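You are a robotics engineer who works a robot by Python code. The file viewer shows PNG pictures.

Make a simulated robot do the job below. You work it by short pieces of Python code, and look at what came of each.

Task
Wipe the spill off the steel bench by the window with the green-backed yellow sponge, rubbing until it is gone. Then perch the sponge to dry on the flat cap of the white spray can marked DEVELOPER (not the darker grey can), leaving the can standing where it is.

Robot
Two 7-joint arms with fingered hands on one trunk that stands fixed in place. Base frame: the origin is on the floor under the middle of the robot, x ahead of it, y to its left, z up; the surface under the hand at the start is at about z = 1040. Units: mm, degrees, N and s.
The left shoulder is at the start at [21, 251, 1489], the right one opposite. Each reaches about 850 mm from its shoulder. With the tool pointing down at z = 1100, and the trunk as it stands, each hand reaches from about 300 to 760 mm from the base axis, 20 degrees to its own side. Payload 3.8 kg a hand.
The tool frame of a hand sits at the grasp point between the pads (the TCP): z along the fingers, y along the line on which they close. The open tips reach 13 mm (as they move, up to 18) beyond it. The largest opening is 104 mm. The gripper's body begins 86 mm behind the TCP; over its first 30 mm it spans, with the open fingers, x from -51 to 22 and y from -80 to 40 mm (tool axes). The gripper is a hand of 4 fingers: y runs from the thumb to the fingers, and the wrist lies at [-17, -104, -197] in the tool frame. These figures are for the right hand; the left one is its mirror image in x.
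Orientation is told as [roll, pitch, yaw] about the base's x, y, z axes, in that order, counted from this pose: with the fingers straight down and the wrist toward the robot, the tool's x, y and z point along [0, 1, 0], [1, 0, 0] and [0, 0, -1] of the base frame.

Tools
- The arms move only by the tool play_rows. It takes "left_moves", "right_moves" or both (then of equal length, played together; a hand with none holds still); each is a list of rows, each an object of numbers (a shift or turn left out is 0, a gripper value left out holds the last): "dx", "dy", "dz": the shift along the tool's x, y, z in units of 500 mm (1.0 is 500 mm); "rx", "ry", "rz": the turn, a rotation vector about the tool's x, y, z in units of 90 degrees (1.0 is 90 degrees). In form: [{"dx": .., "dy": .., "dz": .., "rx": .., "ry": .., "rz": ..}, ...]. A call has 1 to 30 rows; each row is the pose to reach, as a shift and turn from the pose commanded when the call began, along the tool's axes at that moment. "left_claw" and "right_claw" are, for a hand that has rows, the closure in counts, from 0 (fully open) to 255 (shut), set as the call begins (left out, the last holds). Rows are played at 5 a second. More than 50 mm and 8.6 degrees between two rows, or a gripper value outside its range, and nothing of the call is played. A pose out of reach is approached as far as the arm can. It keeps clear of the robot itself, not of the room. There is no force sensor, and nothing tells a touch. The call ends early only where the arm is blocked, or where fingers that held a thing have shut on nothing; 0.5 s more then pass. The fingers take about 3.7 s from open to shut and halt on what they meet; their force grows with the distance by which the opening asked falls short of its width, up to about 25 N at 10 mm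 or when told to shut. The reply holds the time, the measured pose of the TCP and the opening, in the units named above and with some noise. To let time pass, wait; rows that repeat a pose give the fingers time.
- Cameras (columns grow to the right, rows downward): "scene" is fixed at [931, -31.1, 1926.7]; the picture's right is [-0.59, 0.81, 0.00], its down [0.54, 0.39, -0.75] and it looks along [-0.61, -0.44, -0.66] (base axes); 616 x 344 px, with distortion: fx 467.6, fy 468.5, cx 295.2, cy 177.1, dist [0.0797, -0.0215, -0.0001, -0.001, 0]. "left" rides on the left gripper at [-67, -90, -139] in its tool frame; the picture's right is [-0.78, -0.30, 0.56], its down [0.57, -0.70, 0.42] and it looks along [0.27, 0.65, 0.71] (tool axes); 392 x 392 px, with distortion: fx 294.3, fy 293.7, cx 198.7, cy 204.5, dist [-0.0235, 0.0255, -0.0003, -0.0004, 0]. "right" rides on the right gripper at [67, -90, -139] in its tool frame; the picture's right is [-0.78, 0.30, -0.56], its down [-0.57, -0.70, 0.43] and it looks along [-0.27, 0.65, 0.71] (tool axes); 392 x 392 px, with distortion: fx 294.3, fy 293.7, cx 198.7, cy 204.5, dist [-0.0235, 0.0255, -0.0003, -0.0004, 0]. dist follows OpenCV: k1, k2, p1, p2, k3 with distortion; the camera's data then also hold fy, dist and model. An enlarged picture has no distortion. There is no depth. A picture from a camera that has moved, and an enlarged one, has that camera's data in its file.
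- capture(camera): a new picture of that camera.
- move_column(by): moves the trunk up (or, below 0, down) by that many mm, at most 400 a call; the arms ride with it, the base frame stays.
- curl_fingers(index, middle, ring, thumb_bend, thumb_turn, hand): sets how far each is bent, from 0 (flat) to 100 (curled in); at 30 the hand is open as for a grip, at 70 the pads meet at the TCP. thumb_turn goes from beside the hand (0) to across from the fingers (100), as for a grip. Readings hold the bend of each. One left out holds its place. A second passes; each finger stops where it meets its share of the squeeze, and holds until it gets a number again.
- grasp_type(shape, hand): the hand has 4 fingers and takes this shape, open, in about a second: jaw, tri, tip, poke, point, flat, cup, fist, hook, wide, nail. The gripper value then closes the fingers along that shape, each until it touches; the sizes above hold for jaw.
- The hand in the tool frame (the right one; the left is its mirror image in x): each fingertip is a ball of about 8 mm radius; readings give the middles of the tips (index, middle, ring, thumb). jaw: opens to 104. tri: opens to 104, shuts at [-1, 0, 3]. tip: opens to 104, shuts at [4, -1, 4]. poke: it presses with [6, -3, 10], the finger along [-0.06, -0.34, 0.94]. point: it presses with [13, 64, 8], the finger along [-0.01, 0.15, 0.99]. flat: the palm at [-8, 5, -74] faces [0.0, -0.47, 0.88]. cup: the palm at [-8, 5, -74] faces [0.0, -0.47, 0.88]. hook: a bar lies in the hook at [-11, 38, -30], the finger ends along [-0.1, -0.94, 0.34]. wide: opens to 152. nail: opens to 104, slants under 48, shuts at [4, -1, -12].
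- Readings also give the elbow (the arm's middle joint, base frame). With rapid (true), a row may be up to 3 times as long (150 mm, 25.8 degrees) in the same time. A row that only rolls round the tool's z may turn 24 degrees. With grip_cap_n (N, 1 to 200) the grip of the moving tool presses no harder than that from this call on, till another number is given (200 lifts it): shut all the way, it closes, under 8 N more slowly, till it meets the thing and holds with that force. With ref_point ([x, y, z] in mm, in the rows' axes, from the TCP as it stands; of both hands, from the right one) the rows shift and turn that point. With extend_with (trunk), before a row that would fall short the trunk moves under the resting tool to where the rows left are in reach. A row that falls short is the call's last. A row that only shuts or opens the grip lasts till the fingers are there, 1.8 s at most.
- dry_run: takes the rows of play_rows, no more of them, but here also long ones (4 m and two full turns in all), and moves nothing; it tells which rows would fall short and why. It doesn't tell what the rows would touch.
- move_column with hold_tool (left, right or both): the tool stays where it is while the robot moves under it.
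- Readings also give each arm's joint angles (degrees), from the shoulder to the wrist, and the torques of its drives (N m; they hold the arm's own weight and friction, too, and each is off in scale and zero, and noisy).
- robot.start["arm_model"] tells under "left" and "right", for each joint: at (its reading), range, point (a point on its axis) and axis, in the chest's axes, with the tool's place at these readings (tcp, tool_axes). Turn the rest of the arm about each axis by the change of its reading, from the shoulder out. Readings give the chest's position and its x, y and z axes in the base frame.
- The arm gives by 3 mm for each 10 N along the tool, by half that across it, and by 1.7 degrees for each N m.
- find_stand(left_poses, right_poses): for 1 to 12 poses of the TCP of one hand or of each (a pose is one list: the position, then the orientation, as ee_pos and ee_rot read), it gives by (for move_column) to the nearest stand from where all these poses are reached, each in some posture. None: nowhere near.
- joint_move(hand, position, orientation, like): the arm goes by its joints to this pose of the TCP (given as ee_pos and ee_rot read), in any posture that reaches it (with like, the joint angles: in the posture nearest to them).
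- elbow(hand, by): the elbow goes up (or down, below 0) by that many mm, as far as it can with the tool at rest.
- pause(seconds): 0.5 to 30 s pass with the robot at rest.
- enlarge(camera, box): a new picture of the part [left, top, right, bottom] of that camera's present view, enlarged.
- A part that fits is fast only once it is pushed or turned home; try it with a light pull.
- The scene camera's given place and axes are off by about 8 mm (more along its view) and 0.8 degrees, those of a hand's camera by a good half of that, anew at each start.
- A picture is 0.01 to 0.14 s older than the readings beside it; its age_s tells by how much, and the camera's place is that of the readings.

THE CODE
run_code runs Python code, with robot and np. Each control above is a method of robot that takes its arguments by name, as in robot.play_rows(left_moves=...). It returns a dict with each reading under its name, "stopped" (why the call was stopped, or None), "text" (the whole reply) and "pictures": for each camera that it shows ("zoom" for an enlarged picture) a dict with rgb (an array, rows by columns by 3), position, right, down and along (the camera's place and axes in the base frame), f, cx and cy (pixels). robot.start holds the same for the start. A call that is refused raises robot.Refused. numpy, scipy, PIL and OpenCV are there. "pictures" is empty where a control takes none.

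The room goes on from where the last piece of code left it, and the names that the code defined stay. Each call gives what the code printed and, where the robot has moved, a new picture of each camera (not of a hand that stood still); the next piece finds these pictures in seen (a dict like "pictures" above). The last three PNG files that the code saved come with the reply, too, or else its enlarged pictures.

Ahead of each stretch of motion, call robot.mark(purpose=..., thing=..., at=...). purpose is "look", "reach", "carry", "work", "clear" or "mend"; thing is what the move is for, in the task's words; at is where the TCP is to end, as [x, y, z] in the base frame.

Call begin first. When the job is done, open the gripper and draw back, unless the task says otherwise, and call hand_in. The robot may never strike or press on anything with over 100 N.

Request:
begin()

```text
The code runs in /workdir/runs/start0.
clock: 0.0
left_ee_pos: [532.3, -38.1, 1394.7]
left_ee_rot: [0.0, 0.1, 0.2]
left_width: 103.4
left_shape: jaw
left_bend: [30.0, 30.0, 30.0, 30.0, 98.0]
left_fingertips: [[-12.0, 58.9, 2.6], [11.3, 59.2, 3.6], [35.3, 60.1, -0.1], [0.3, -59.8, 1.9]]
left_joint angles: [99.9, 7.4, -83.8, 85.2, 62.9, -90.0, 76.4]
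left_joint torques: [14.61, 2.03, 3.95, 0.76, -0.85, 0.38, 0.11]
left_elbow: [341.2, 263.5, 1547.9]
right_ee_pos: [286.8, -443.8, 1437.9]
right_ee_rot: [0.1, 0.1, 0.1]
right_width: 103.6
right_shape: jaw
right_bend: [30.0, 30.0, 30.0, 30.0, 98.0]
right_fingertips: [[12.2, 58.5, 3.4], [-11.4, 59.9, 4.0], [-35.0, 59.0, 0.4], [-0.3, -60.0, 1.3]]
right_joint angles: [83.8, 112.2, -51.8, 133.3, -80.8, 77.6, -154.6]
right_joint torques: [1.04, 1.7, 5.85, -1.74, -0.3, -0.78, 0.02]
right_elbow: [-76.5, -559.2, 1518.7]
trunk travel left (down, up): [-638.0, 118.0]
chest position: [4.4, -2.4, 1488.0]
chest axes: [[1.0, 0.0002, -0.0049], [-0.0002, 1.0, 0.0016], [0.0049, -0.0016, 1.0]]
at 0 s; pictures: scene, right, left
```

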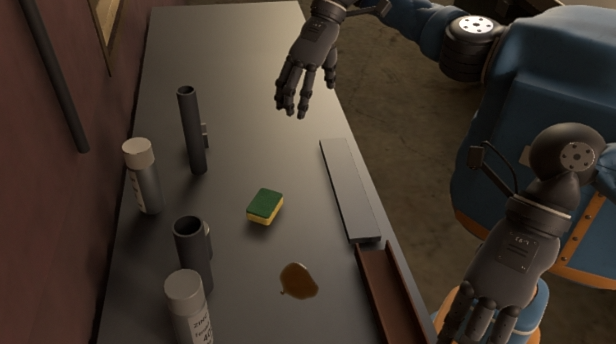

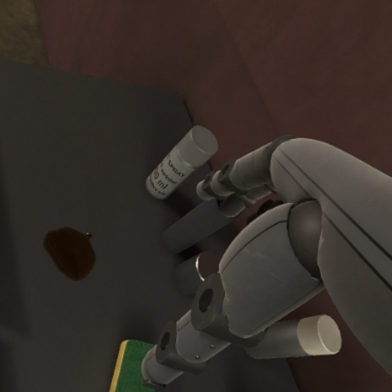

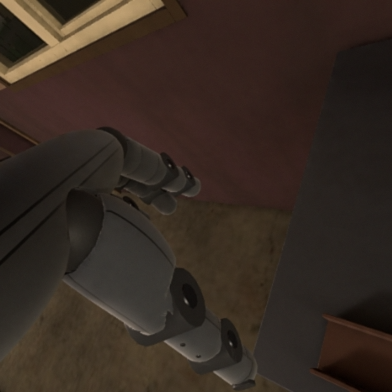

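```python
import numpy as np, cv2
from PIL import Image
print(robot.start.keys())
for k,p in robot.start['pictures'].items():
    print(k,{a:(b if a!='rgb' else b.shape) for a,b in p.items()})
print(robot.start['arm_model'])
z1=robot.enlarge(camera='scene',box=[100,120,260,280])
z2=robot.enlarge(camera='scene',box=[130,214,260,344])
z3=robot.enlarge(camera='scene',box=[220,170,360,310])
for z in (z1,z2,z3):
    print({a:(b if a!='rgb' else b.shape) for a,b in z['pictures']['zoom'].items()})
```

```text
dict_keys(['stopped', 'text', 'clock', 'left_ee_pos', 'left_ee_rot', 'left_width', 'left_shape', 'left_bend', 'left_fingertips', 'left_joint angles', 'left_joint torques', 'left_elbow', 'right_ee_pos', 'right_ee_rot', 'right_width', 'right_shape', 'right_bend', 'right_fingertips', 'right_joint angles', 'right_joint torques', 'right_elbow', 'trunk travel left (down, up)', 'chest position', 'chest axes', 'pictures', 'arm_model'])
scene {'position': array([ 931. ,  -31.1, 1926.7]), 'right': array([-0.5871,  0.8095,  0.    ]), 'down': array([ 0.5375,  0.3899, -0.7477]), 'along': array([-0.6053, -0.439 , -0.664 ]), 'f': 467.6, 'cx': 295.2, 'cy': 177.1, 'fy': 468.5, 'dist': array([ 0.0797, -0.0215, -0.0001, -0.001 ,  0.    ]), 'model': 'radial', 'age_s': 0.073, 'rgb': (344, 616, 3)}
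right {'position': array([ 198.7, -377.2, 1578.8]), 'right': array([ 0.2973, -0.7763,  0.556 ]), 'down': array([-0.7009, -0.5729, -0.4249]), 'along': array([ 0.6483, -0.2633, -0.7144]), 'f': 294.3, 'cx': 198.7, 'cy': 204.5, 'fy': 293.7, 'dist': array([-0.0235,  0.0255, -0.0003, -0.0004,  0.    ]), 'model': 'radial', 'age_s': 0.026, 'rgb': (392, 392, 3)}
left {'position': array([ 442. , -106.6, 1534.7]), 'right': array([-0.2954, -0.7756, -0.558 ]), 'down': array([-0.7032,  0.5718, -0.4226]), 'along': array([ 0.6467,  0.2675, -0.7142]), 'f': 294.3, 'cx': 198.7, 'cy': 204.5, 'fy': 293.7, 'dist': array([-0.0235,  0.0255, -0.0003, -0.0004,  0.    ]), 'model': 'radial', 'age_s': 0.017, 'rgb': (392, 392, 3)}
{'left': {'at': [99.92, 7.43, -83.77, 85.22, 62.86, -89.98, 76.42], 'range': [[-66.0, 170.0], [-23.0, 147.0], [-147.0, 147.0], [2.0, 144.0], [-164.0, 164.0], [-115.0, 115.0], [-172.0, 172.0]], 'point': [[17.0, 184.0, 0.5], [17.0, 253.0, 0.4], [111.5, 265.5, 17.1], [335.0, 265.6, 60.0], [381.5, 179.3, 78.5], [419.7, -17.2, 107.8], [453.0, -17.3, 64.1]], 'axis': [[0.0, -1.0, 0.0016], [-0.1743, 0.0015, 0.9847], [-0.9764, -0.1295, -0.1726], [0.1871, -0.1092, -0.9763], [-0.1886, 0.9713, -0.1448], [-0.7726, -0.2378, -0.5887], [-0.6063, 0.0011, 0.7952]], 'slides': [False, False, False, False, False, False, False], 'tcp': [525.2, -34.4, -88.1], 'tool_axes': [[-0.0018, 1.0, -0.0027], [1.0, 0.0018, 0.0056], [0.0056, -0.0027, -1.0]]}, 'right': {'at': [83.8, 112.2, -51.76, 133.31, -80.85, 77.57, -154.64], 'range': [[-66.0, 170.0], [-23.0, 147.0], [-147.0, 147.0], [2.0, 144.0], [-164.0, 164.0], [-115.0, 115.0], [-172.0, 172.0]], 'point': [[17.0, -179.3, 1.1], [17.0, -248.3, 1.2], [-19.3, -337.9, 5.2], [-80.8, -555.5, 30.5], [6.3, -541.5, 77.0], [174.6, -456.6, 150.6], [208.0, -456.6, 106.9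]], 'axis': [[0.0, -1.0, 0.0016], [-0.1059, -0.0016, -0.9944], [-0.3758, -0.9258, 0.0415], [-0.4866, 0.2352, 0.8413], [0.8316, 0.4196, 0.3637], [-0.3415, 0.9029, -0.2609], [0.6066, -0.0003, -0.795]], 'slides': [False, False, False, False, False, False, False], 'tcp': [280.2, -439.9, -45.3], 'tool_axes': [[-0.0012, 1.0, -0.0013], [1.0, 0.0012, 0.006], [0.006, -0.0013, -1.0]]}}
{'position': array([ 931. ,  -31.1, 1926.7]), 'right': array([-0.5871,  0.8095,  0.    ]), 'down': array([ 0.5375,  0.3899, -0.7477]), 'along': array([-0.6053, -0.439 , -0.664 ]), 'f': 1018.2, 'cx': 555.5, 'cy': 123.7, 'age_s': 0.073, 'rgb': (346, 616, 3)}
{'position': array([ 931. ,  -31.1, 1926.7]), 'right': array([-0.5871,  0.8095,  0.    ]), 'down': array([ 0.5375,  0.3899, -0.7477]), 'along': array([-0.6053, -0.439 , -0.664 ]), 'f': 1261.0, 'cx': 575.2, 'cy': -98.4, 'age_s': 0.073, 'rgb': (346, 616, 3)}
{'position': array([ 931. ,  -31.1, 1926.7]), 'right': array([-0.5871,  0.8095,  0.    ]), 'down': array([ 0.5375,  0.3899, -0.7477]), 'along': array([-0.6053, -0.439 , -0.664 ]), 'f': 1166.5, 'cx': 320.7, 'cy': 17.5, 'age_s': 0.073, 'rgb': (346, 616, 3)}
at 0 s; pictures: 002_zoom.png, 003_zoom.png, 004_zoom.png
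```

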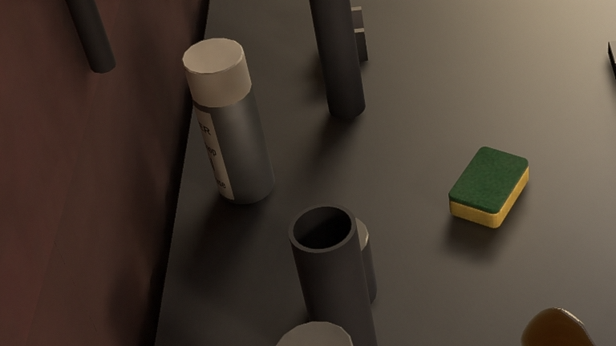

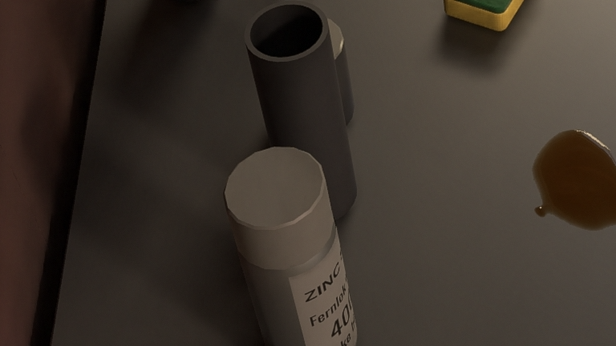

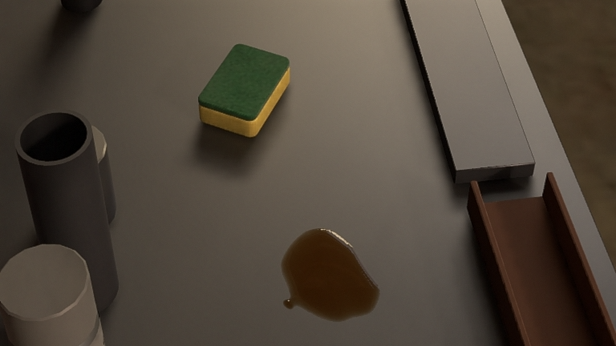

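```python
def ray(p,u,v):
    f=p['f']; fy=p.get('fy',f)
    if 'dist' in p and p['dist'] is not None:
        K=np.array([[f,0,p['cx']],[0,fy,p['cy']],[0,0,1.]])
        x,y=cv2.undistortPoints(np.array([[[u,v]]],float),K,np.array(p['dist']))[0,0]
    else:
        x=(u-p['cx'])/f; y=(v-p['cy'])/fy
    d=x*np.array(p['right'])+y*np.array(p['down'])+np.array(p['along'])
    return np.array(p['position'],float),d/np.linalg.norm(d)
def onz(p,u,v,z):
    o,d=ray(p,u,v); return o+d*(z-o[2])/d[2]
def proj(p,X):
    X=np.array(X,float)-p['position']
    c=np.array([X@p['right'],X@p['down'],X@p['along']])
    f=p['f']; fy=p.get('fy',f)
    if 'dist' in p:
        K=np.array([[f,0,p['cx']],[0,fy,p['cy']],[0,0,1.]])
        return cv2.projectPoints(c.reshape(1,1,3),np.zeros(3),np.zeros(3),K,np.array(p['dist']))[0][0,0]
    return np.array([p['cx']+f*c[0]/c[2],p['cy']+fy*c[1]/c[2]])
def tri(obs):
    A=np.zeros((3,3));b=np.zeros(3)
    R=[ray(*o) for o in obs]
    for o,d in R:
        M=np.eye(3)-np.outer(d,d);A+=M;b+=M@o
    X=np.linalg.solve(A,b)
    return X,[np.linalg.norm(np.cross(X-o,d)) for o,d in R]
np.set_printoptions(precision=1,suppress=True)
S0=robot.start['pictures']
print('sponge',onz(S0['scene'],264,203,1070),'spill',onz(S0['scene'],299,280,1040),onz(S0['right'],70,252,1040))
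print(tri([(S0['scene'],282,293),(S0['right'],89,235)]))
print('cap far',tri([(S0['scene'],136,146),(S0['right'],330,335)]))
print('cap near',tri([(S0['scene'],183,283),(S0['right'],204,139)]))
def save(z,name,gain=1.0,sc=1):
    a=z['rgb'].astype(float)
    a=255*(np.clip(a*gain/255,0,1))**0.8
    im=Image.fromarray(a.astype(np.uint8))
    if sc!=1: im=im.resize((int(im.width*sc),int(im.height*sc)),Image.LANCZOS)
    im.save(name)
def zoom(cam,box):
    return robot.enlarge(camera=cam,box=box)['pictures']['zoom']
Zc=zoom('scene',[90,130,200,220]); save(Zc,'a.png',1.5,2)
Zr=zoom('right',[230,270,352,392]); save(Zr,'b.png',1.8,2)
Zr2=zoom('right',[130,110,250,230]); save(Zr2,'c.png',1.8,2)
```

```text
sponge [ 279.4 -603.7 1070. ] spill [ 403.4 -403.  1040. ] [ 410.6 -385.4 1040. ]
(array([ 456.6, -402.1, 1048.9]), [np.float64(7.503958009302327), np.float64(7.503958009302161)])
cap far (array([ 443.8, -837.9, 1242.5]), [np.float64(8.924556347509766), np.float64(8.924556347509851)])
cap near (array([ 648.3, -466.9, 1245.8]), [np.float64(8.314301190158352), np.float64(8.31430119015827)])
at 0 s; pictures: a.png, b.png, c.png
```

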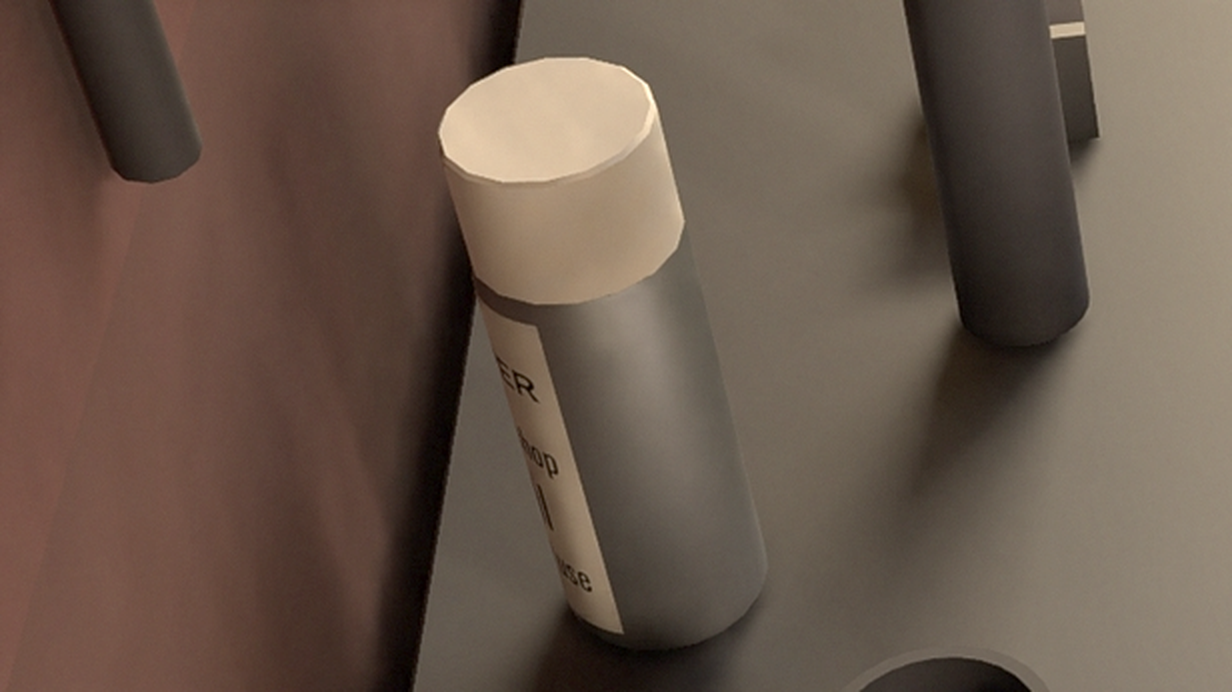

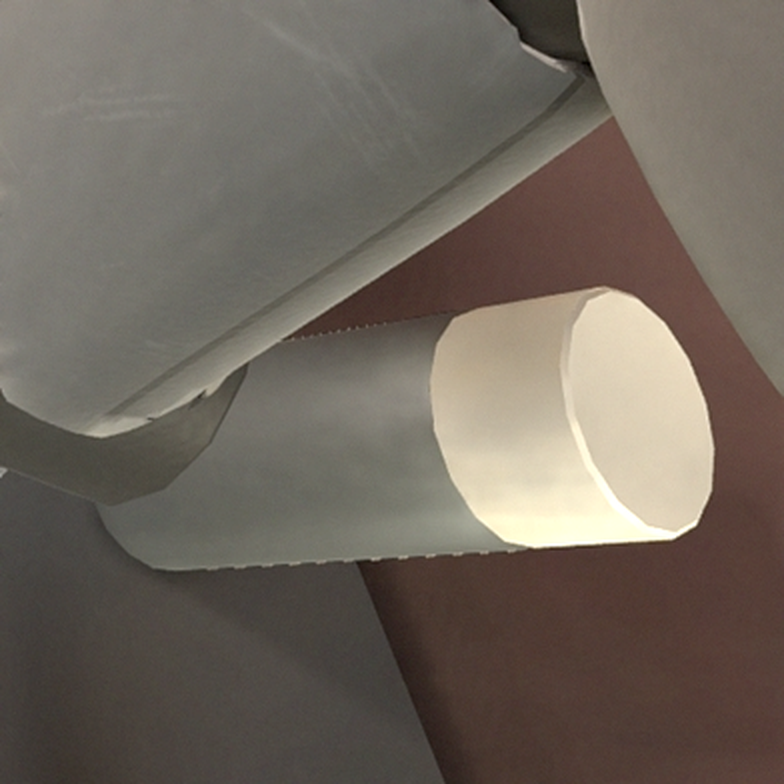

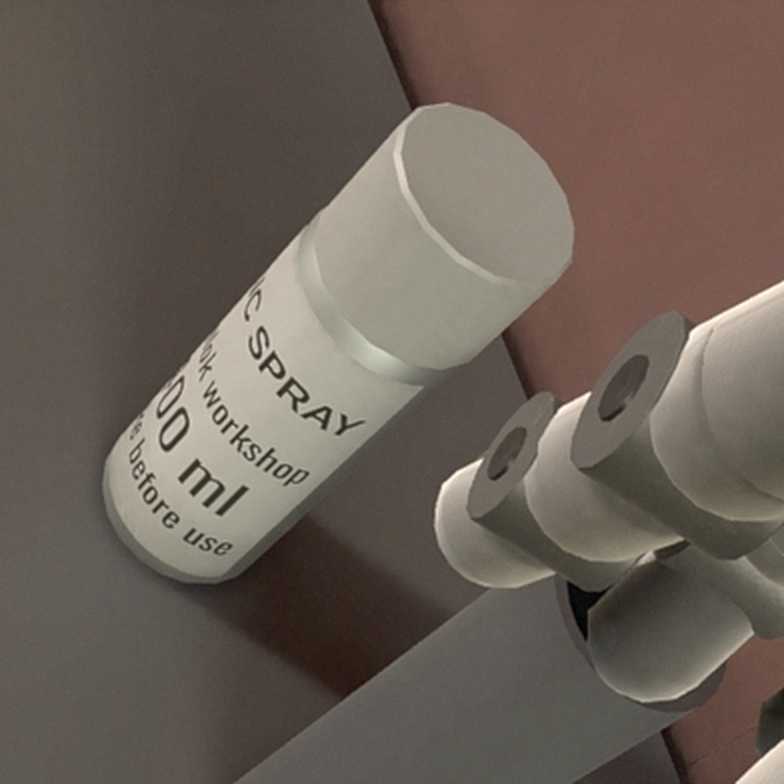

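```python
Zs=zoom('scene',[215,178,315,236]); save(Zs,'a.png',1.5,2)
Zsr=zoom('right',[90,312,170,392]); save(Zsr,'b.png',1.8,2)
Zp=zoom('right',[30,215,110,295]); save(Zp,'c.png',2.2,2)
```

```text
at 0 s; pictures: a.png, b.png, c.png
```

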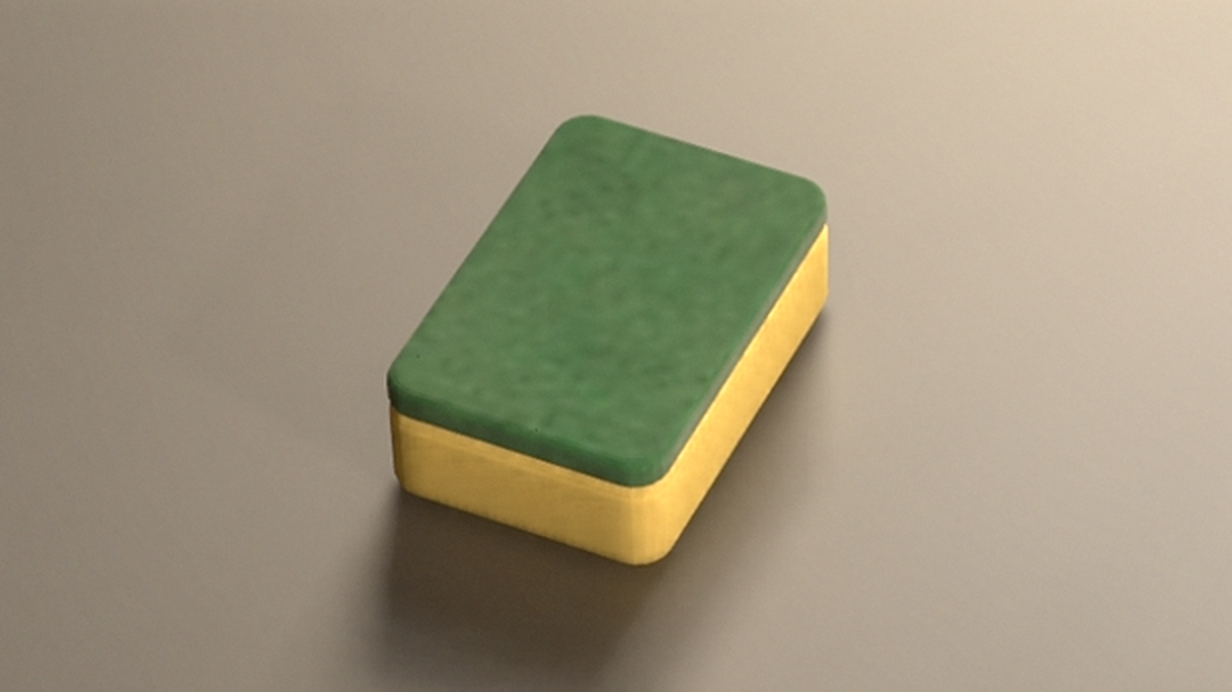

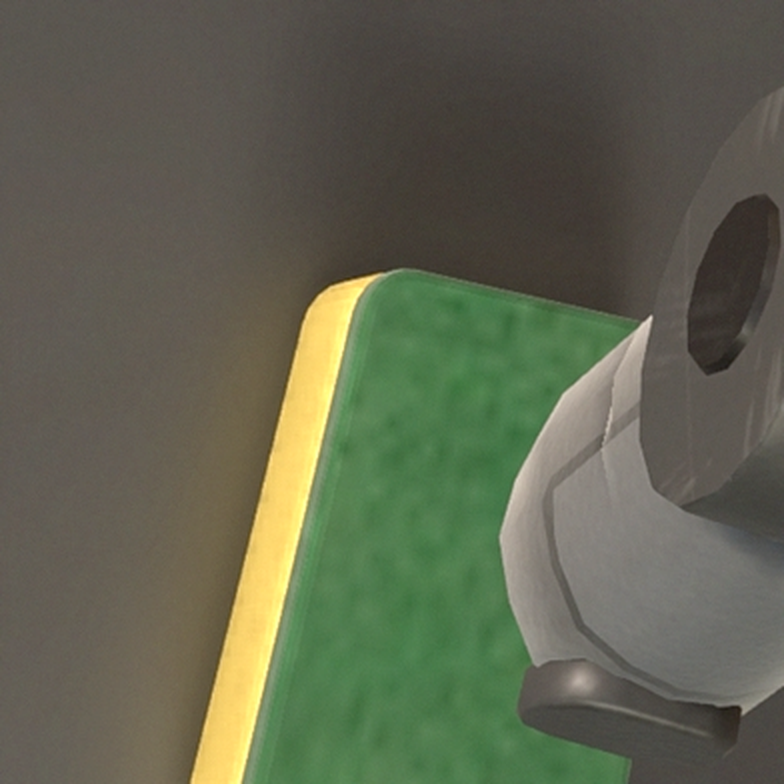

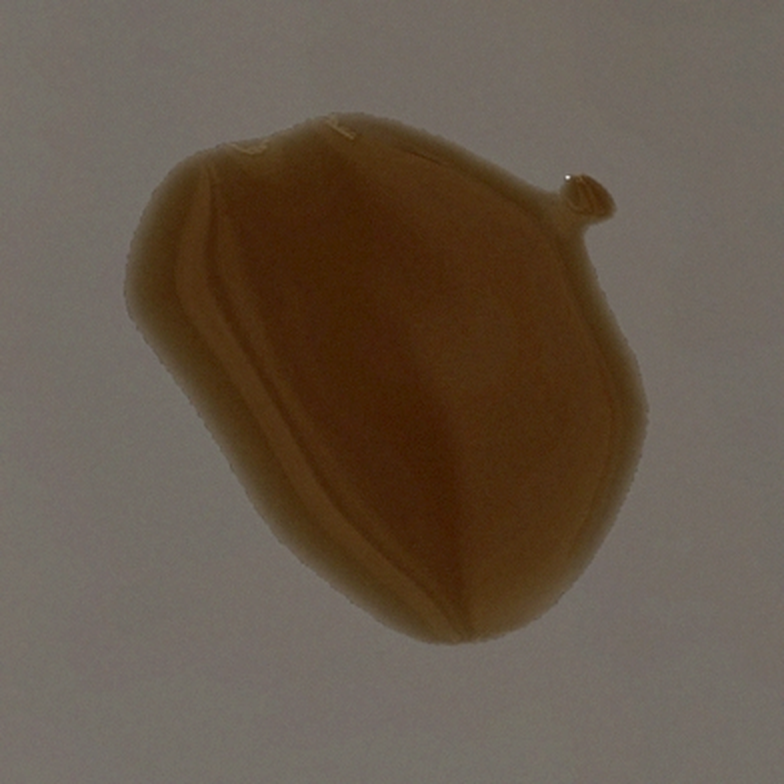

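```python
def h(u,v): return ((u+0.5)/2-0.5,(v+0.5)/2-0.5)
cs=[(573,106),(838,184),(661,470),(376,383)]
for z in (1070,1080):
    C=np.array([onz(Zs,*h(*c),z) for c in cs]);print(C,C.mean(0))
    for i in range(4):
        d=C[(i+1)%4]-C[i];print(np.linalg.norm(d),np.degrees(np.arctan2(d[1],d[0])))
print('bottom corner',onz(Zs,*h(655,575),1040),onz(Zs,*h(655,575),1036))
print('right cam',onz(Zsr,*h(380,262),1072),onz(Zsr,*h(252,784),1072),onz(Zsr,*h(636,324),1072),onz(Zsr,*h(308,283),1040))
print(tri([(Zs,*h(661,470)),(Zsr,*h(380,262))]))
sp=[(125,290),(160,185),(230,143),(345,113),(460,150),(590,195),(648,410),(580,575),(460,643),(300,555),(220,440)]
print(np.array([onz(Zp,*h(*c),1040) for c in sp]))
sc=S0['scene']
for n,(u,v),z in [('tube1 base',(198,168),1040),('tube2 base',(201,288),1040),('far can base',(150,206),1040),('bar',(350,243),1040),('bar',(381,240),1040),('bar',(320,141),1050),('bar',(346,139),1050),('chan',(355,243),1075),('chan',(386,241),1075),('chan',(383,343),1075),('bench',(152,7),1040),('bench',(298,2),1040),('bench',(97,343),1040),('bench',(437,343),1040),('pipe end',(82,151),1300)]:
    print(n,onz(sc,u,v,z))
for z in (1180,1200,1220,1240,1260): print(z,onz(sc,185,90,z),onz(sc,188,226,z))
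Zh=zoom('scene',[250,30,380,130]); save(Zh,'a.png',1.8,2)
Zh2=zoom('scene',[400,200,616,344]); save(Zh2,'b.png',1.8,2)
Zh3=zoom('scene',[0,0,300,200]); save(Zh3,'c.png',1.8,2)
```

```text
[[ 235.3 -647.9 1070. ]
 [ 220.6 -584.4 1070. ]
 [ 311.9 -562.1 1070. ]
 [ 327.5 -627.1 1070. ]] [ 273.8 -605.3 1070. ]
65.18917857294471 103.01038709445368
93.93421089409757 13.73682987518433
66.87111889973366 -76.43997420288562
94.56940475630161 -167.2852255424918
[[ 243.4 -640.7 1080. ]
 [ 228.9 -577.9 1080. ]
 [ 319.1 -555.9 1080. ]
 [ 334.6 -620.1 1080. ]] [ 281.5 -598.6 1080. ]
64.42824500725145 103.01038709445363
92.83774525975542 13.736829875184291
66.09055255329103 -76.43997420288564
93.46552469611376 -167.28522554249176
bottom corner [ 315.  -562.6 1040. ] [ 312.3 -565.  1036. ]
right cam [ 323. -543. 1072.] [ 249.2 -559.1 1072. ] [ 333.9 -591.3 1072. ] [ 322.3 -542.8 1040. ]
(array([ 322.3, -545.6, 1084.6]), [np.float64(6.649102981719073), np.float64(6.649102981719317)])
[[ 397.3 -341.2 1040. ]
 [ 416.7 -334.5 1040. ]
 [ 430.1 -339.2 1040. ]
 [ 446.7 -351.8 1040. ]
 [ 452.5 -372.5 1040. ]
 [ 458.8 -397.2 1040. ]
 [ 427.8 -428.9 1040. ]
 [ 394.4 -434.7 1040. ]
 [ 373.3 -423.2 1040. ]
 [ 372.8 -391.8 1040. ]
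 [ 383.1 -369.4 1040. ]]
tube1 base [ 256.4 -869.5 1040. ]
tube2 base [ 549.  -568.8 1040. ]
far can base [ 441.7 -861.1 1040. ]
bar [ 240.8 -365.1 1040. ]
bar [ 187.4 -308.2 1040. ]
bar [ -48.9 -647.1 1050. ]
bar [-104.7 -587.4 1050. ]
chan [ 261.1 -342.4 1075. ]
chan [ 212.5 -286.3 1075. ]
chan [ 446.9 -171.  1075. ]
bench [ -454.6 -1866.1  1040. ]
bench [ -917.2 -1354.4  1040. ]
bench [ 762.1 -645.3 1040. ]
bench [ 362.2  -89.6 1040. ]
pipe end [ 557.3 -859.3 1300. ]
1180 [  125.9 -1025.1  1180. ] [ 512.5 -618.1 1180. ]
1200 [ 147.4 -998.5 1200. ] [ 523.7 -602.4 1200. ]
1220 [ 169.  -971.9 1220. ] [ 534.9 -586.7 1220. ]
1240 [ 190.6 -945.3 1240. ] [ 546.1 -571.  1240. ]
1260 [ 212.1 -918.6 1260. ] [ 557.3 -555.3 1260. ]
at 0 s; pictures: a.png, b.png, c.png
```

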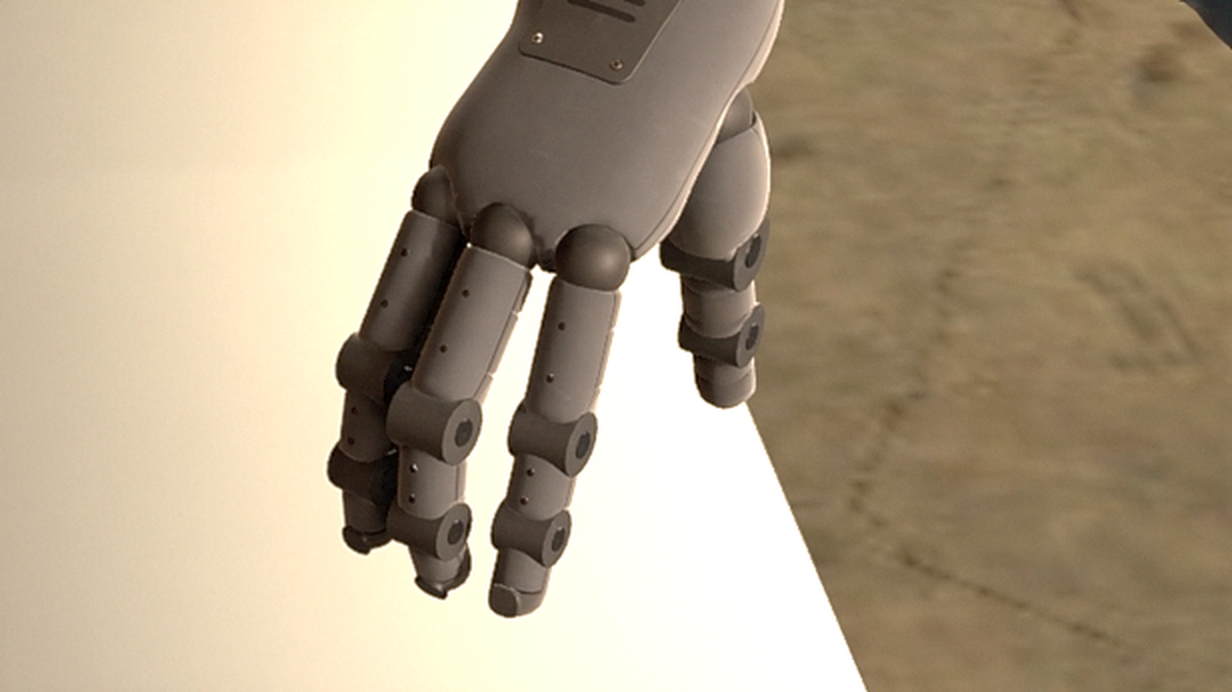

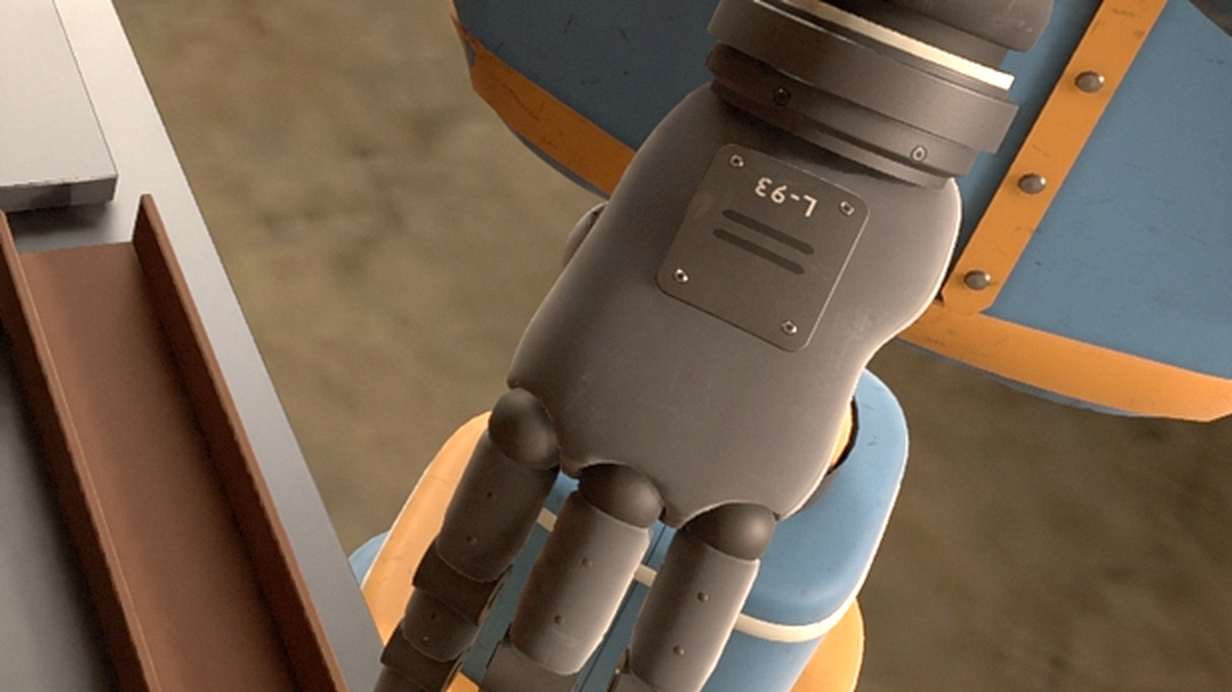

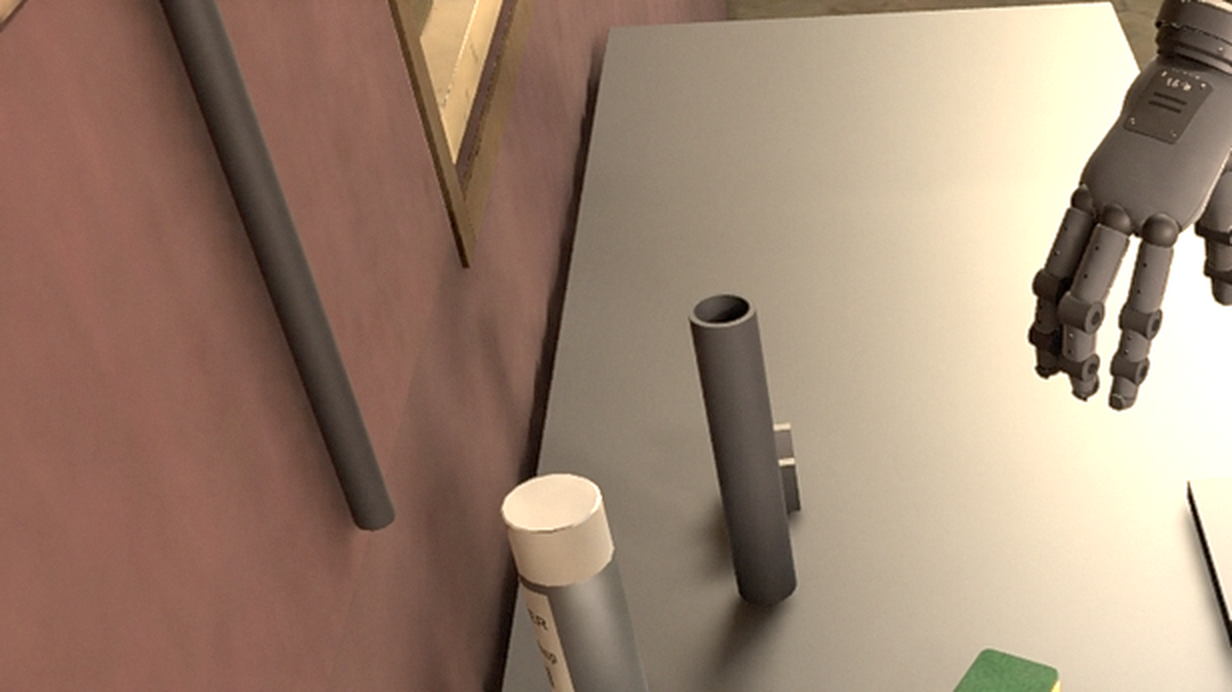

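```python
from scipy.spatial.transform import Rotation as Rot, Slerp
from PIL import ImageDraw
R0=np.array([[0,1,0],[1,0,0],[0,0,-1.]]).T
def Rm(rpy): return Rot.from_euler('xyz',rpy,degrees=True).as_matrix()@R0
def tips(r,hand='right'):
    return np.array(r[hand+'_ee_pos'])+np.array(r[hand+'_fingertips'])@Rm(r[hand+'_ee_rot']).T
def overlay(z,pts,name,gain=1.8,sc=2,rad=8):
    save(z,name,gain,sc); im=Image.open(name); d=ImageDraw.Draw(im)
    for X in pts:
        u,v=(proj(z,X)+0.5)*sc-0.5; r=rad*z['f']*sc/((np.array(X)-z['position'])@z['along'])
        d.ellipse([u-r,v-r,u+r,v+r],outline=(255,0,0)); d.point([u,v],fill=(255,0,0))
    im.save(name)
T=tips(robot.start)
overlay(Zh,T,'a.png')
Zf=zoom('right',[110,150,352,392]); overlay(Zf,T,'b.png',sc=3)
print(robot.find_stand(right_poses=[[283,-588,1065,0,0,-77],[410,-385,1063,0,0,-77],[445,-840,1270,0,0,-60],[445,-840,1340,0,0,-60],[470,-330,1063,0,0,-50]])['text'])
```

```text
by: None
at 0 s; pictures: scene, a.png, b.png
```

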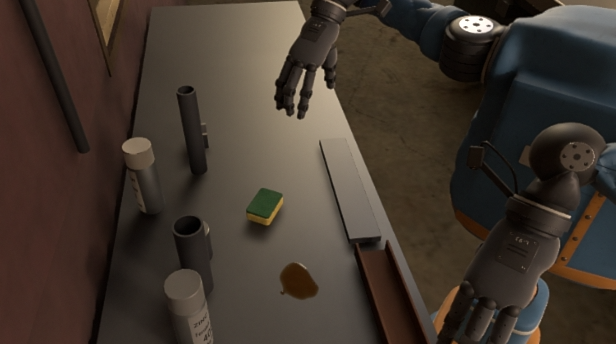

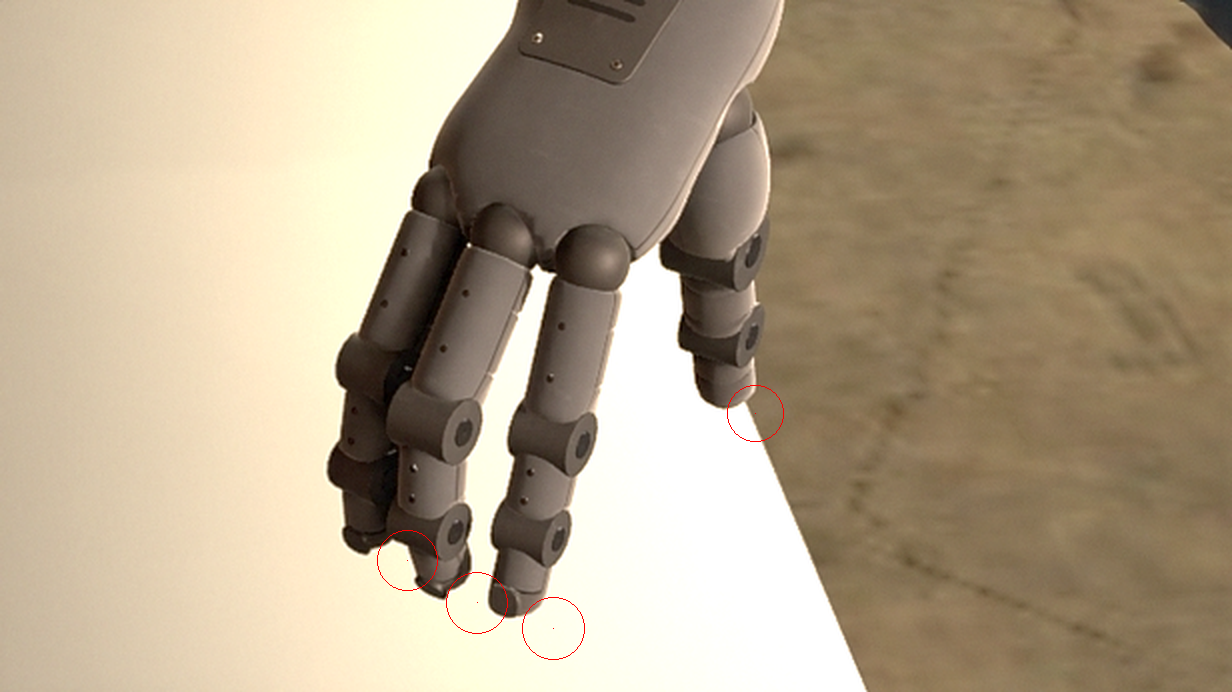

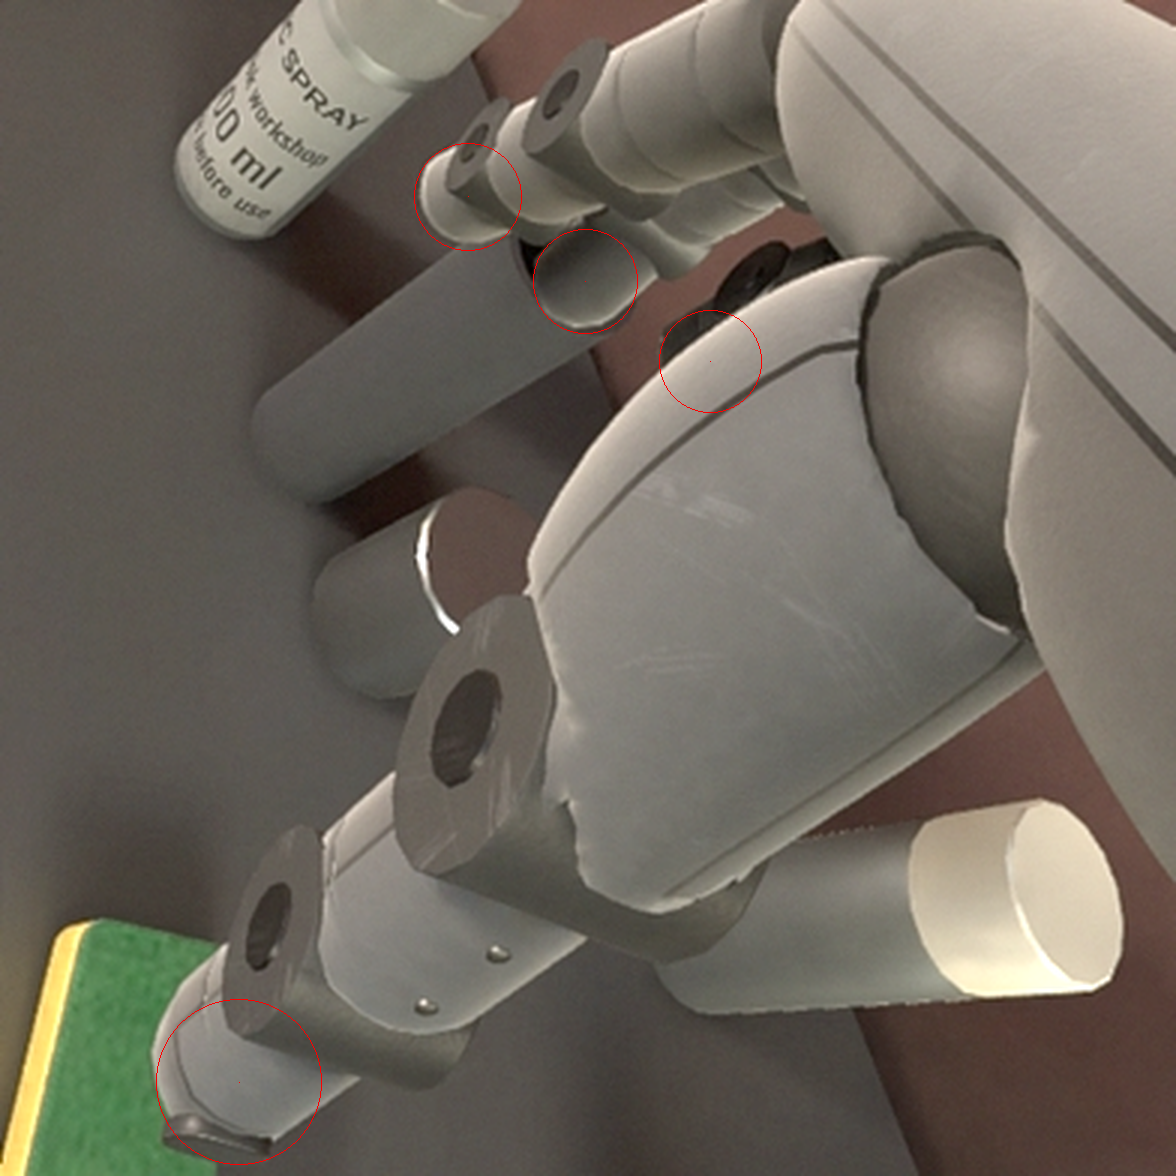

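```python
from scipy.optimize import least_squares
AM=robot.start['arm_model']['right']
CH=np.array(robot.start['chest position']); CA=np.array(robot.start['chest axes']).T
def fk(q,ch=None):
    ch=CH if ch is None else ch
    R=np.eye(3);t=np.zeros(3);P=[]
    for i in range(7):
        p=np.array(AM['point'][i]);a=np.array(AM['axis'][i]);a=a/np.linalg.norm(a)
        P.append(ch+CA@(R@p+t))
        Ri=Rot.from_rotvec(a*np.radians(q[i]-AM['at'][i])).as_matrix()
        t=t+R@(p-Ri@p);R=R@Ri
    return ch+CA@(R@np.array(AM['tcp'])+t),CA@R@np.array(AM['tool_axes']).T,np.array(P)
lo,hi=np.array(AM['range']).T
def ik(p,rpy,q0,ch=None,w=0.02):
    Rt=Rm(rpy)
    def f(q):
        x,R,_=fk(q,ch)
        return np.r_[x-p,5*np.degrees(Rot.from_matrix(R@Rt.T).as_rotvec()),w*(q-q0)]
    s=least_squares(f,np.clip(q0,lo+.1,hi-.1),bounds=(lo,hi))
    return s.x,np.linalg.norm(s.fun[:3]),np.linalg.norm(s.fun[3:6])/5
q0=np.array(robot.start['right_joint angles'])
print(fk(q0))
for P in [[283,-588,1065,0,0,-77],[410,-385,1063,0,0,-77],[445,-840,1270,0,0,-60],[445,-840,1340,0,0,-60],[470,-330,1063,0,0,-50]]:
    print(P,robot.find_stand(right_poses=[P])['text'],ik(np.array(P[:3]),P[3:],q0))
```

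```text
(array([ 284.3, -442.1, 1440.4]), array([[-0.,  1., -0.],
       [ 1.,  0.,  0.],
       [ 0., -0., -1.]]), array([[  21.4, -181.7, 1488.7],
       [  21.5, -250.7, 1488.7],
       [ -14.8, -340.3, 1492.8],
       [ -76.1, -558. , 1518. ],
       [  11.2, -544.1, 1564. ],
       [ 179.9, -459.3, 1636.9],
       [ 213.1, -459.2, 1593. ]]))
[283, -588, 1065, 0, 0, -77] by: 0.0 (array([  44.9,   89.9,  -90.5,  111.7, -149.8,   66.4,  -51.3]), np.float64(0.014203249269422524), np.float64(0.0043023750755062425))
[410, -385, 1063, 0, 0, -77] by: 0.0 (array([  45.8,   54.7,  -75.8,  106.5, -148.8,  100. ,  -49.4]), np.float64(0.010117431252675857), np.float64(0.0030081634872453273))
[445, -840, 1270, 0, 0, -60] by: None (array([  81.5,   64.6,  -73. ,   21. , -111.5,   54.4, -160.3]), np.float64(0.11491555396477604), np.float64(0.01496225660236555))
[445, -840, 1340, 0, 0, -60] by: None (array([  94.2,   62.9,  -75.8,   17.7, -116. ,   61.2, -164.1]), np.float64(0.18401412951326235), np.float64(0.025969041585577633))
[470, -330, 1063, 0, 0, -50] by: 0.0 (array([  47.8,   49.3,  -76. ,  102.7, -156.5,   88. ,  -72. ]), np.float64(0.010035325255129936), np.float64(0.002888581488967034))
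at 0 s; pictures: scene
```

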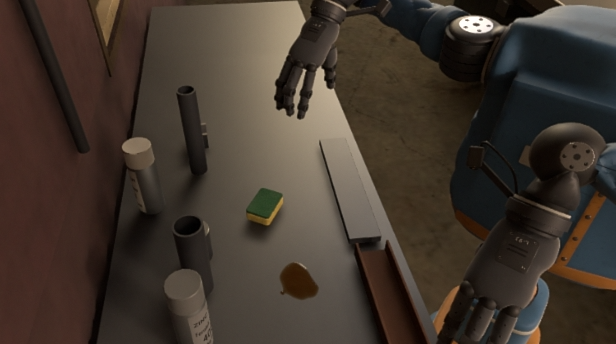

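```python
def corr(p,x,local=False):
    q=dict(p);M=np.array([p['right'],p['down'],p['along']]).T
    q['position']=p['position']+M@x[:3]
    M2=M@Rot.from_rotvec(np.radians(x[3:6])).as_matrix()
    q['right'],q['down'],q['along']=M2.T
    return q
Zd=zoom('scene',[250,250,350,306]); save(Zd,'a.png',1.8,2)
Zz=z2['pictures']['zoom']
pts={'cap':[('s',Zc,h(547,119)),('r',Zr,h(641,412))],
     'zinc':[('s',Zz,(275,187)),('r',Zr2,h(485,192))],
     'spc':[('s',Zs,h(661,470)),('r',Zsr,h(380,262))],
     'drop':[('s',z3['pictures']['zoom'],(289,303.5)),('r',Zp,h(589,197))]}
known=[(Zh,h(517,590),T[0]),(Zh,h(443,568),T[1]),(Zh,h(369,524),T[2]),(Zh,h(724,381),T[3])]
def BA(pts,known,zpri={}):
    names=list(pts)
    X0=np.array([tri([(p,*uv) for _,p,uv in pts[n]])[0] for n in names])
    def f(x):
        c={'s':x[:6],'r':x[6:12]};X=x[12:].reshape(-1,3)
        r=[x[:3]/np.array([5,5,9]),x[3:6]/.5,x[6:9]/3,x[9:12]/.3]
        for n,Xi in zip(names,X):
            for k,p,uv in pts[n]:
                r.append((proj(corr(p,c[k]),Xi)-uv)/p['f']*np.linalg.norm(Xi-p['position'])/1.0)
            if n in zpri: r.append([(Xi[2]-zpri[n][0])/zpri[n][1]])
        for p,uv,Xi in known:
            r.append((proj(corr(p,c['s']),Xi)-uv)/p['f']*np.linalg.norm(Xi-p['position'])/1.5)
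        return np.concatenate(r)
    s=least_squares(f,np.r_[np.zeros(12),X0.ravel()])
    return s.x[:6],s.x[6:12],dict(zip(names,s.x[12:].reshape(-1,3))),s
cS,cR,XX,s=BA(pts,known);print(cS,cR,XX,s.cost)
for P in [[445,-825,1270,0,0,-55],[445,-825,1310,0,0,-55],[445,-825,1310,0,0,-62],[445,-825,1310,0,-5,-60],[445,-825,1310,0,-8,-60],[445,-840,1340,0,-5,-60],[445,-840,1340,0,-8,-60],[445,-840,1340,0,-12,-60]]:
    print(P,robot.find_stand(right_poses=[P])['text'],ik(np.array(P[:3]),P[3:],q0)[0])
```

```text
[ 4.8  3.2  7.8 -0.3  0.3 -0.3] [-0.4 -0.7 -3.7 -0.1  0.1  0.2] {'cap': array([ 440.4, -826.7, 1241.4]), 'zinc': array([ 647.5, -460.8, 1242.4]), 'spc': array([ 319.9, -540.2, 1076.8]), 'drop': array([ 455.2, -395.9, 1045.1])} 3.9411424648628928
[445, -825, 1270, 0, 0, -55] by: None [  76.5   71.   -69.7   34.9 -111.6   55.7 -158. ]
[445, -825, 1310, 0, 0, -55] by: None [  82.9   71.1  -69.4   35.  -114.8   60.8 -159.6]
[445, -825, 1310, 0, 0, -62] by: None [  83.5   70.4  -70.7   36.  -119.5   62.9 -150. ]
[445, -825, 1310, 0, -5, -60] by: 0.0 [  77.1   76.   -67.9   47.5 -122.    59.2 -143.9]
[445, -825, 1310, 0, -8, -60] by: 0.0 [  74.1   78.5  -67.2   52.8 -124.5   57.1 -139. ]
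[445, -840, 1340, 0, -5, -60] by: None [  85.    72.5  -69.    38.7 -122.4   60.8 -151.6]
[445, -840, 1340, 0, -8, -60] by: None [  81.    75.7  -67.2   45.5 -124.6   59.1 -146.5]
[445, -840, 1340, 0, -12, -60] by: 0.0 [  76.4   79.   -65.9   52.6 -127.7   56.3 -140.1]
at 0 s; pictures: scene, a.png
```

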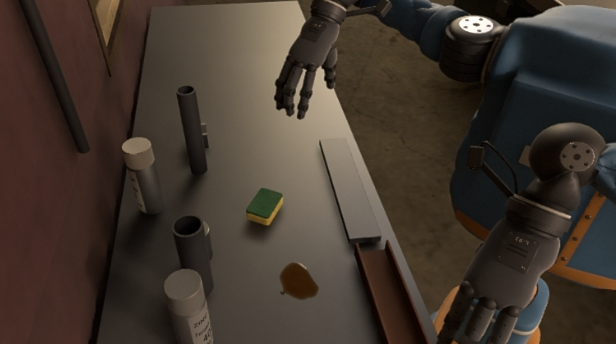

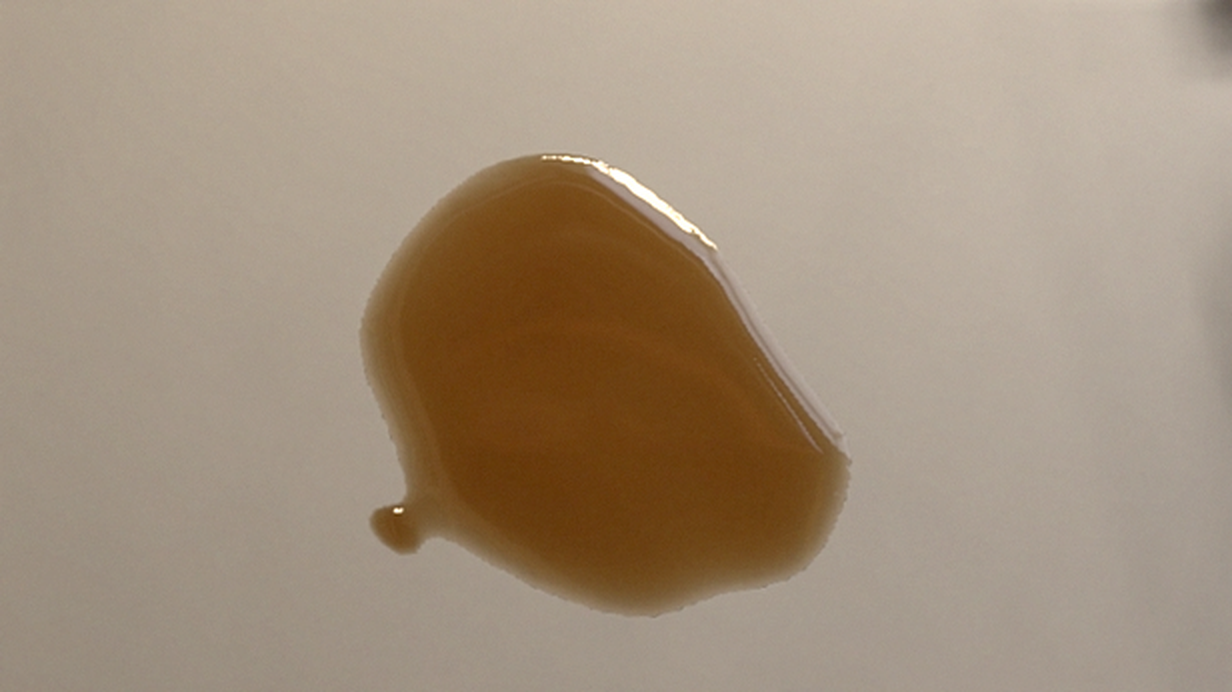

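```python
cmd_p=np.array(robot.start['right_ee_pos']); cmd_R=Rm([0,0,0])
def rows_for(poses,p0=None,Rr=None):
    p0=cmd_p if p0 is None else p0; Rr=cmd_R if Rr is None else Rr
    out=[]
    for p,R in poses:
        d=Rr.T@(np.array(p,float)-p0)/500; rv=np.degrees(Rot.from_matrix(Rr.T@R).as_rotvec())/90
        out.append(dict(zip(('dx','dy','dz','rx','ry','rz'),map(float,np.r_[d,rv]))))
    return out
for pit in (0,-3,-6):
    W=[([287,-520,1300],Rm([0,pit/2,-40])),([283,-585,1160],Rm([0,pit,-77])),([283,-585,1066],Rm([0,pit,-77])),([283,-585,1100],Rm([0,pit,-77])),([370,-430,1066],Rm([0,pit,-55])),([460,-340,1066],Rm([0,pit,-55])),([400,-450,1250],Rm([0,pit,-55])),([400,-650,1340],Rm([0,pit,-60])),([440,-827,1310],Rm([0,pit,-60])),([440,-827,1268],Rm([0,pit,-60])),([448,-838,1268],Rm([0,pit,-60])),([448,-838,1330],Rm([0,pit,-60]))]
    r=robot.dry_run(right_moves=rows_for(W));print(pit,r['text'])
```

```text
0 every row is in reach
right fingertips at the last pose, as now bent (base frame): [[487.0, -882.0, 1329.0], [468.0, -894.0, 1328.0], [446.0, -905.0, 1332.0], [417.0, -785.0, 1331.0]]
-3 every row is in reach
right fingertips at the last pose, as now bent (base frame): [[487.0, -882.0, 1332.0], [468.0, -894.0, 1331.0], [446.0, -905.0, 1335.0], [417.0, -785.0, 1328.0]]
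-6 every row is in reach
right fingertips at the last pose, as now bent (base frame): [[487.0, -882.0, 1335.0], [468.0, -894.0, 1334.0], [446.0, -905.0, 1338.0], [417.0, -785.0, 1324.0]]
at 0 s; pictures: scene
```

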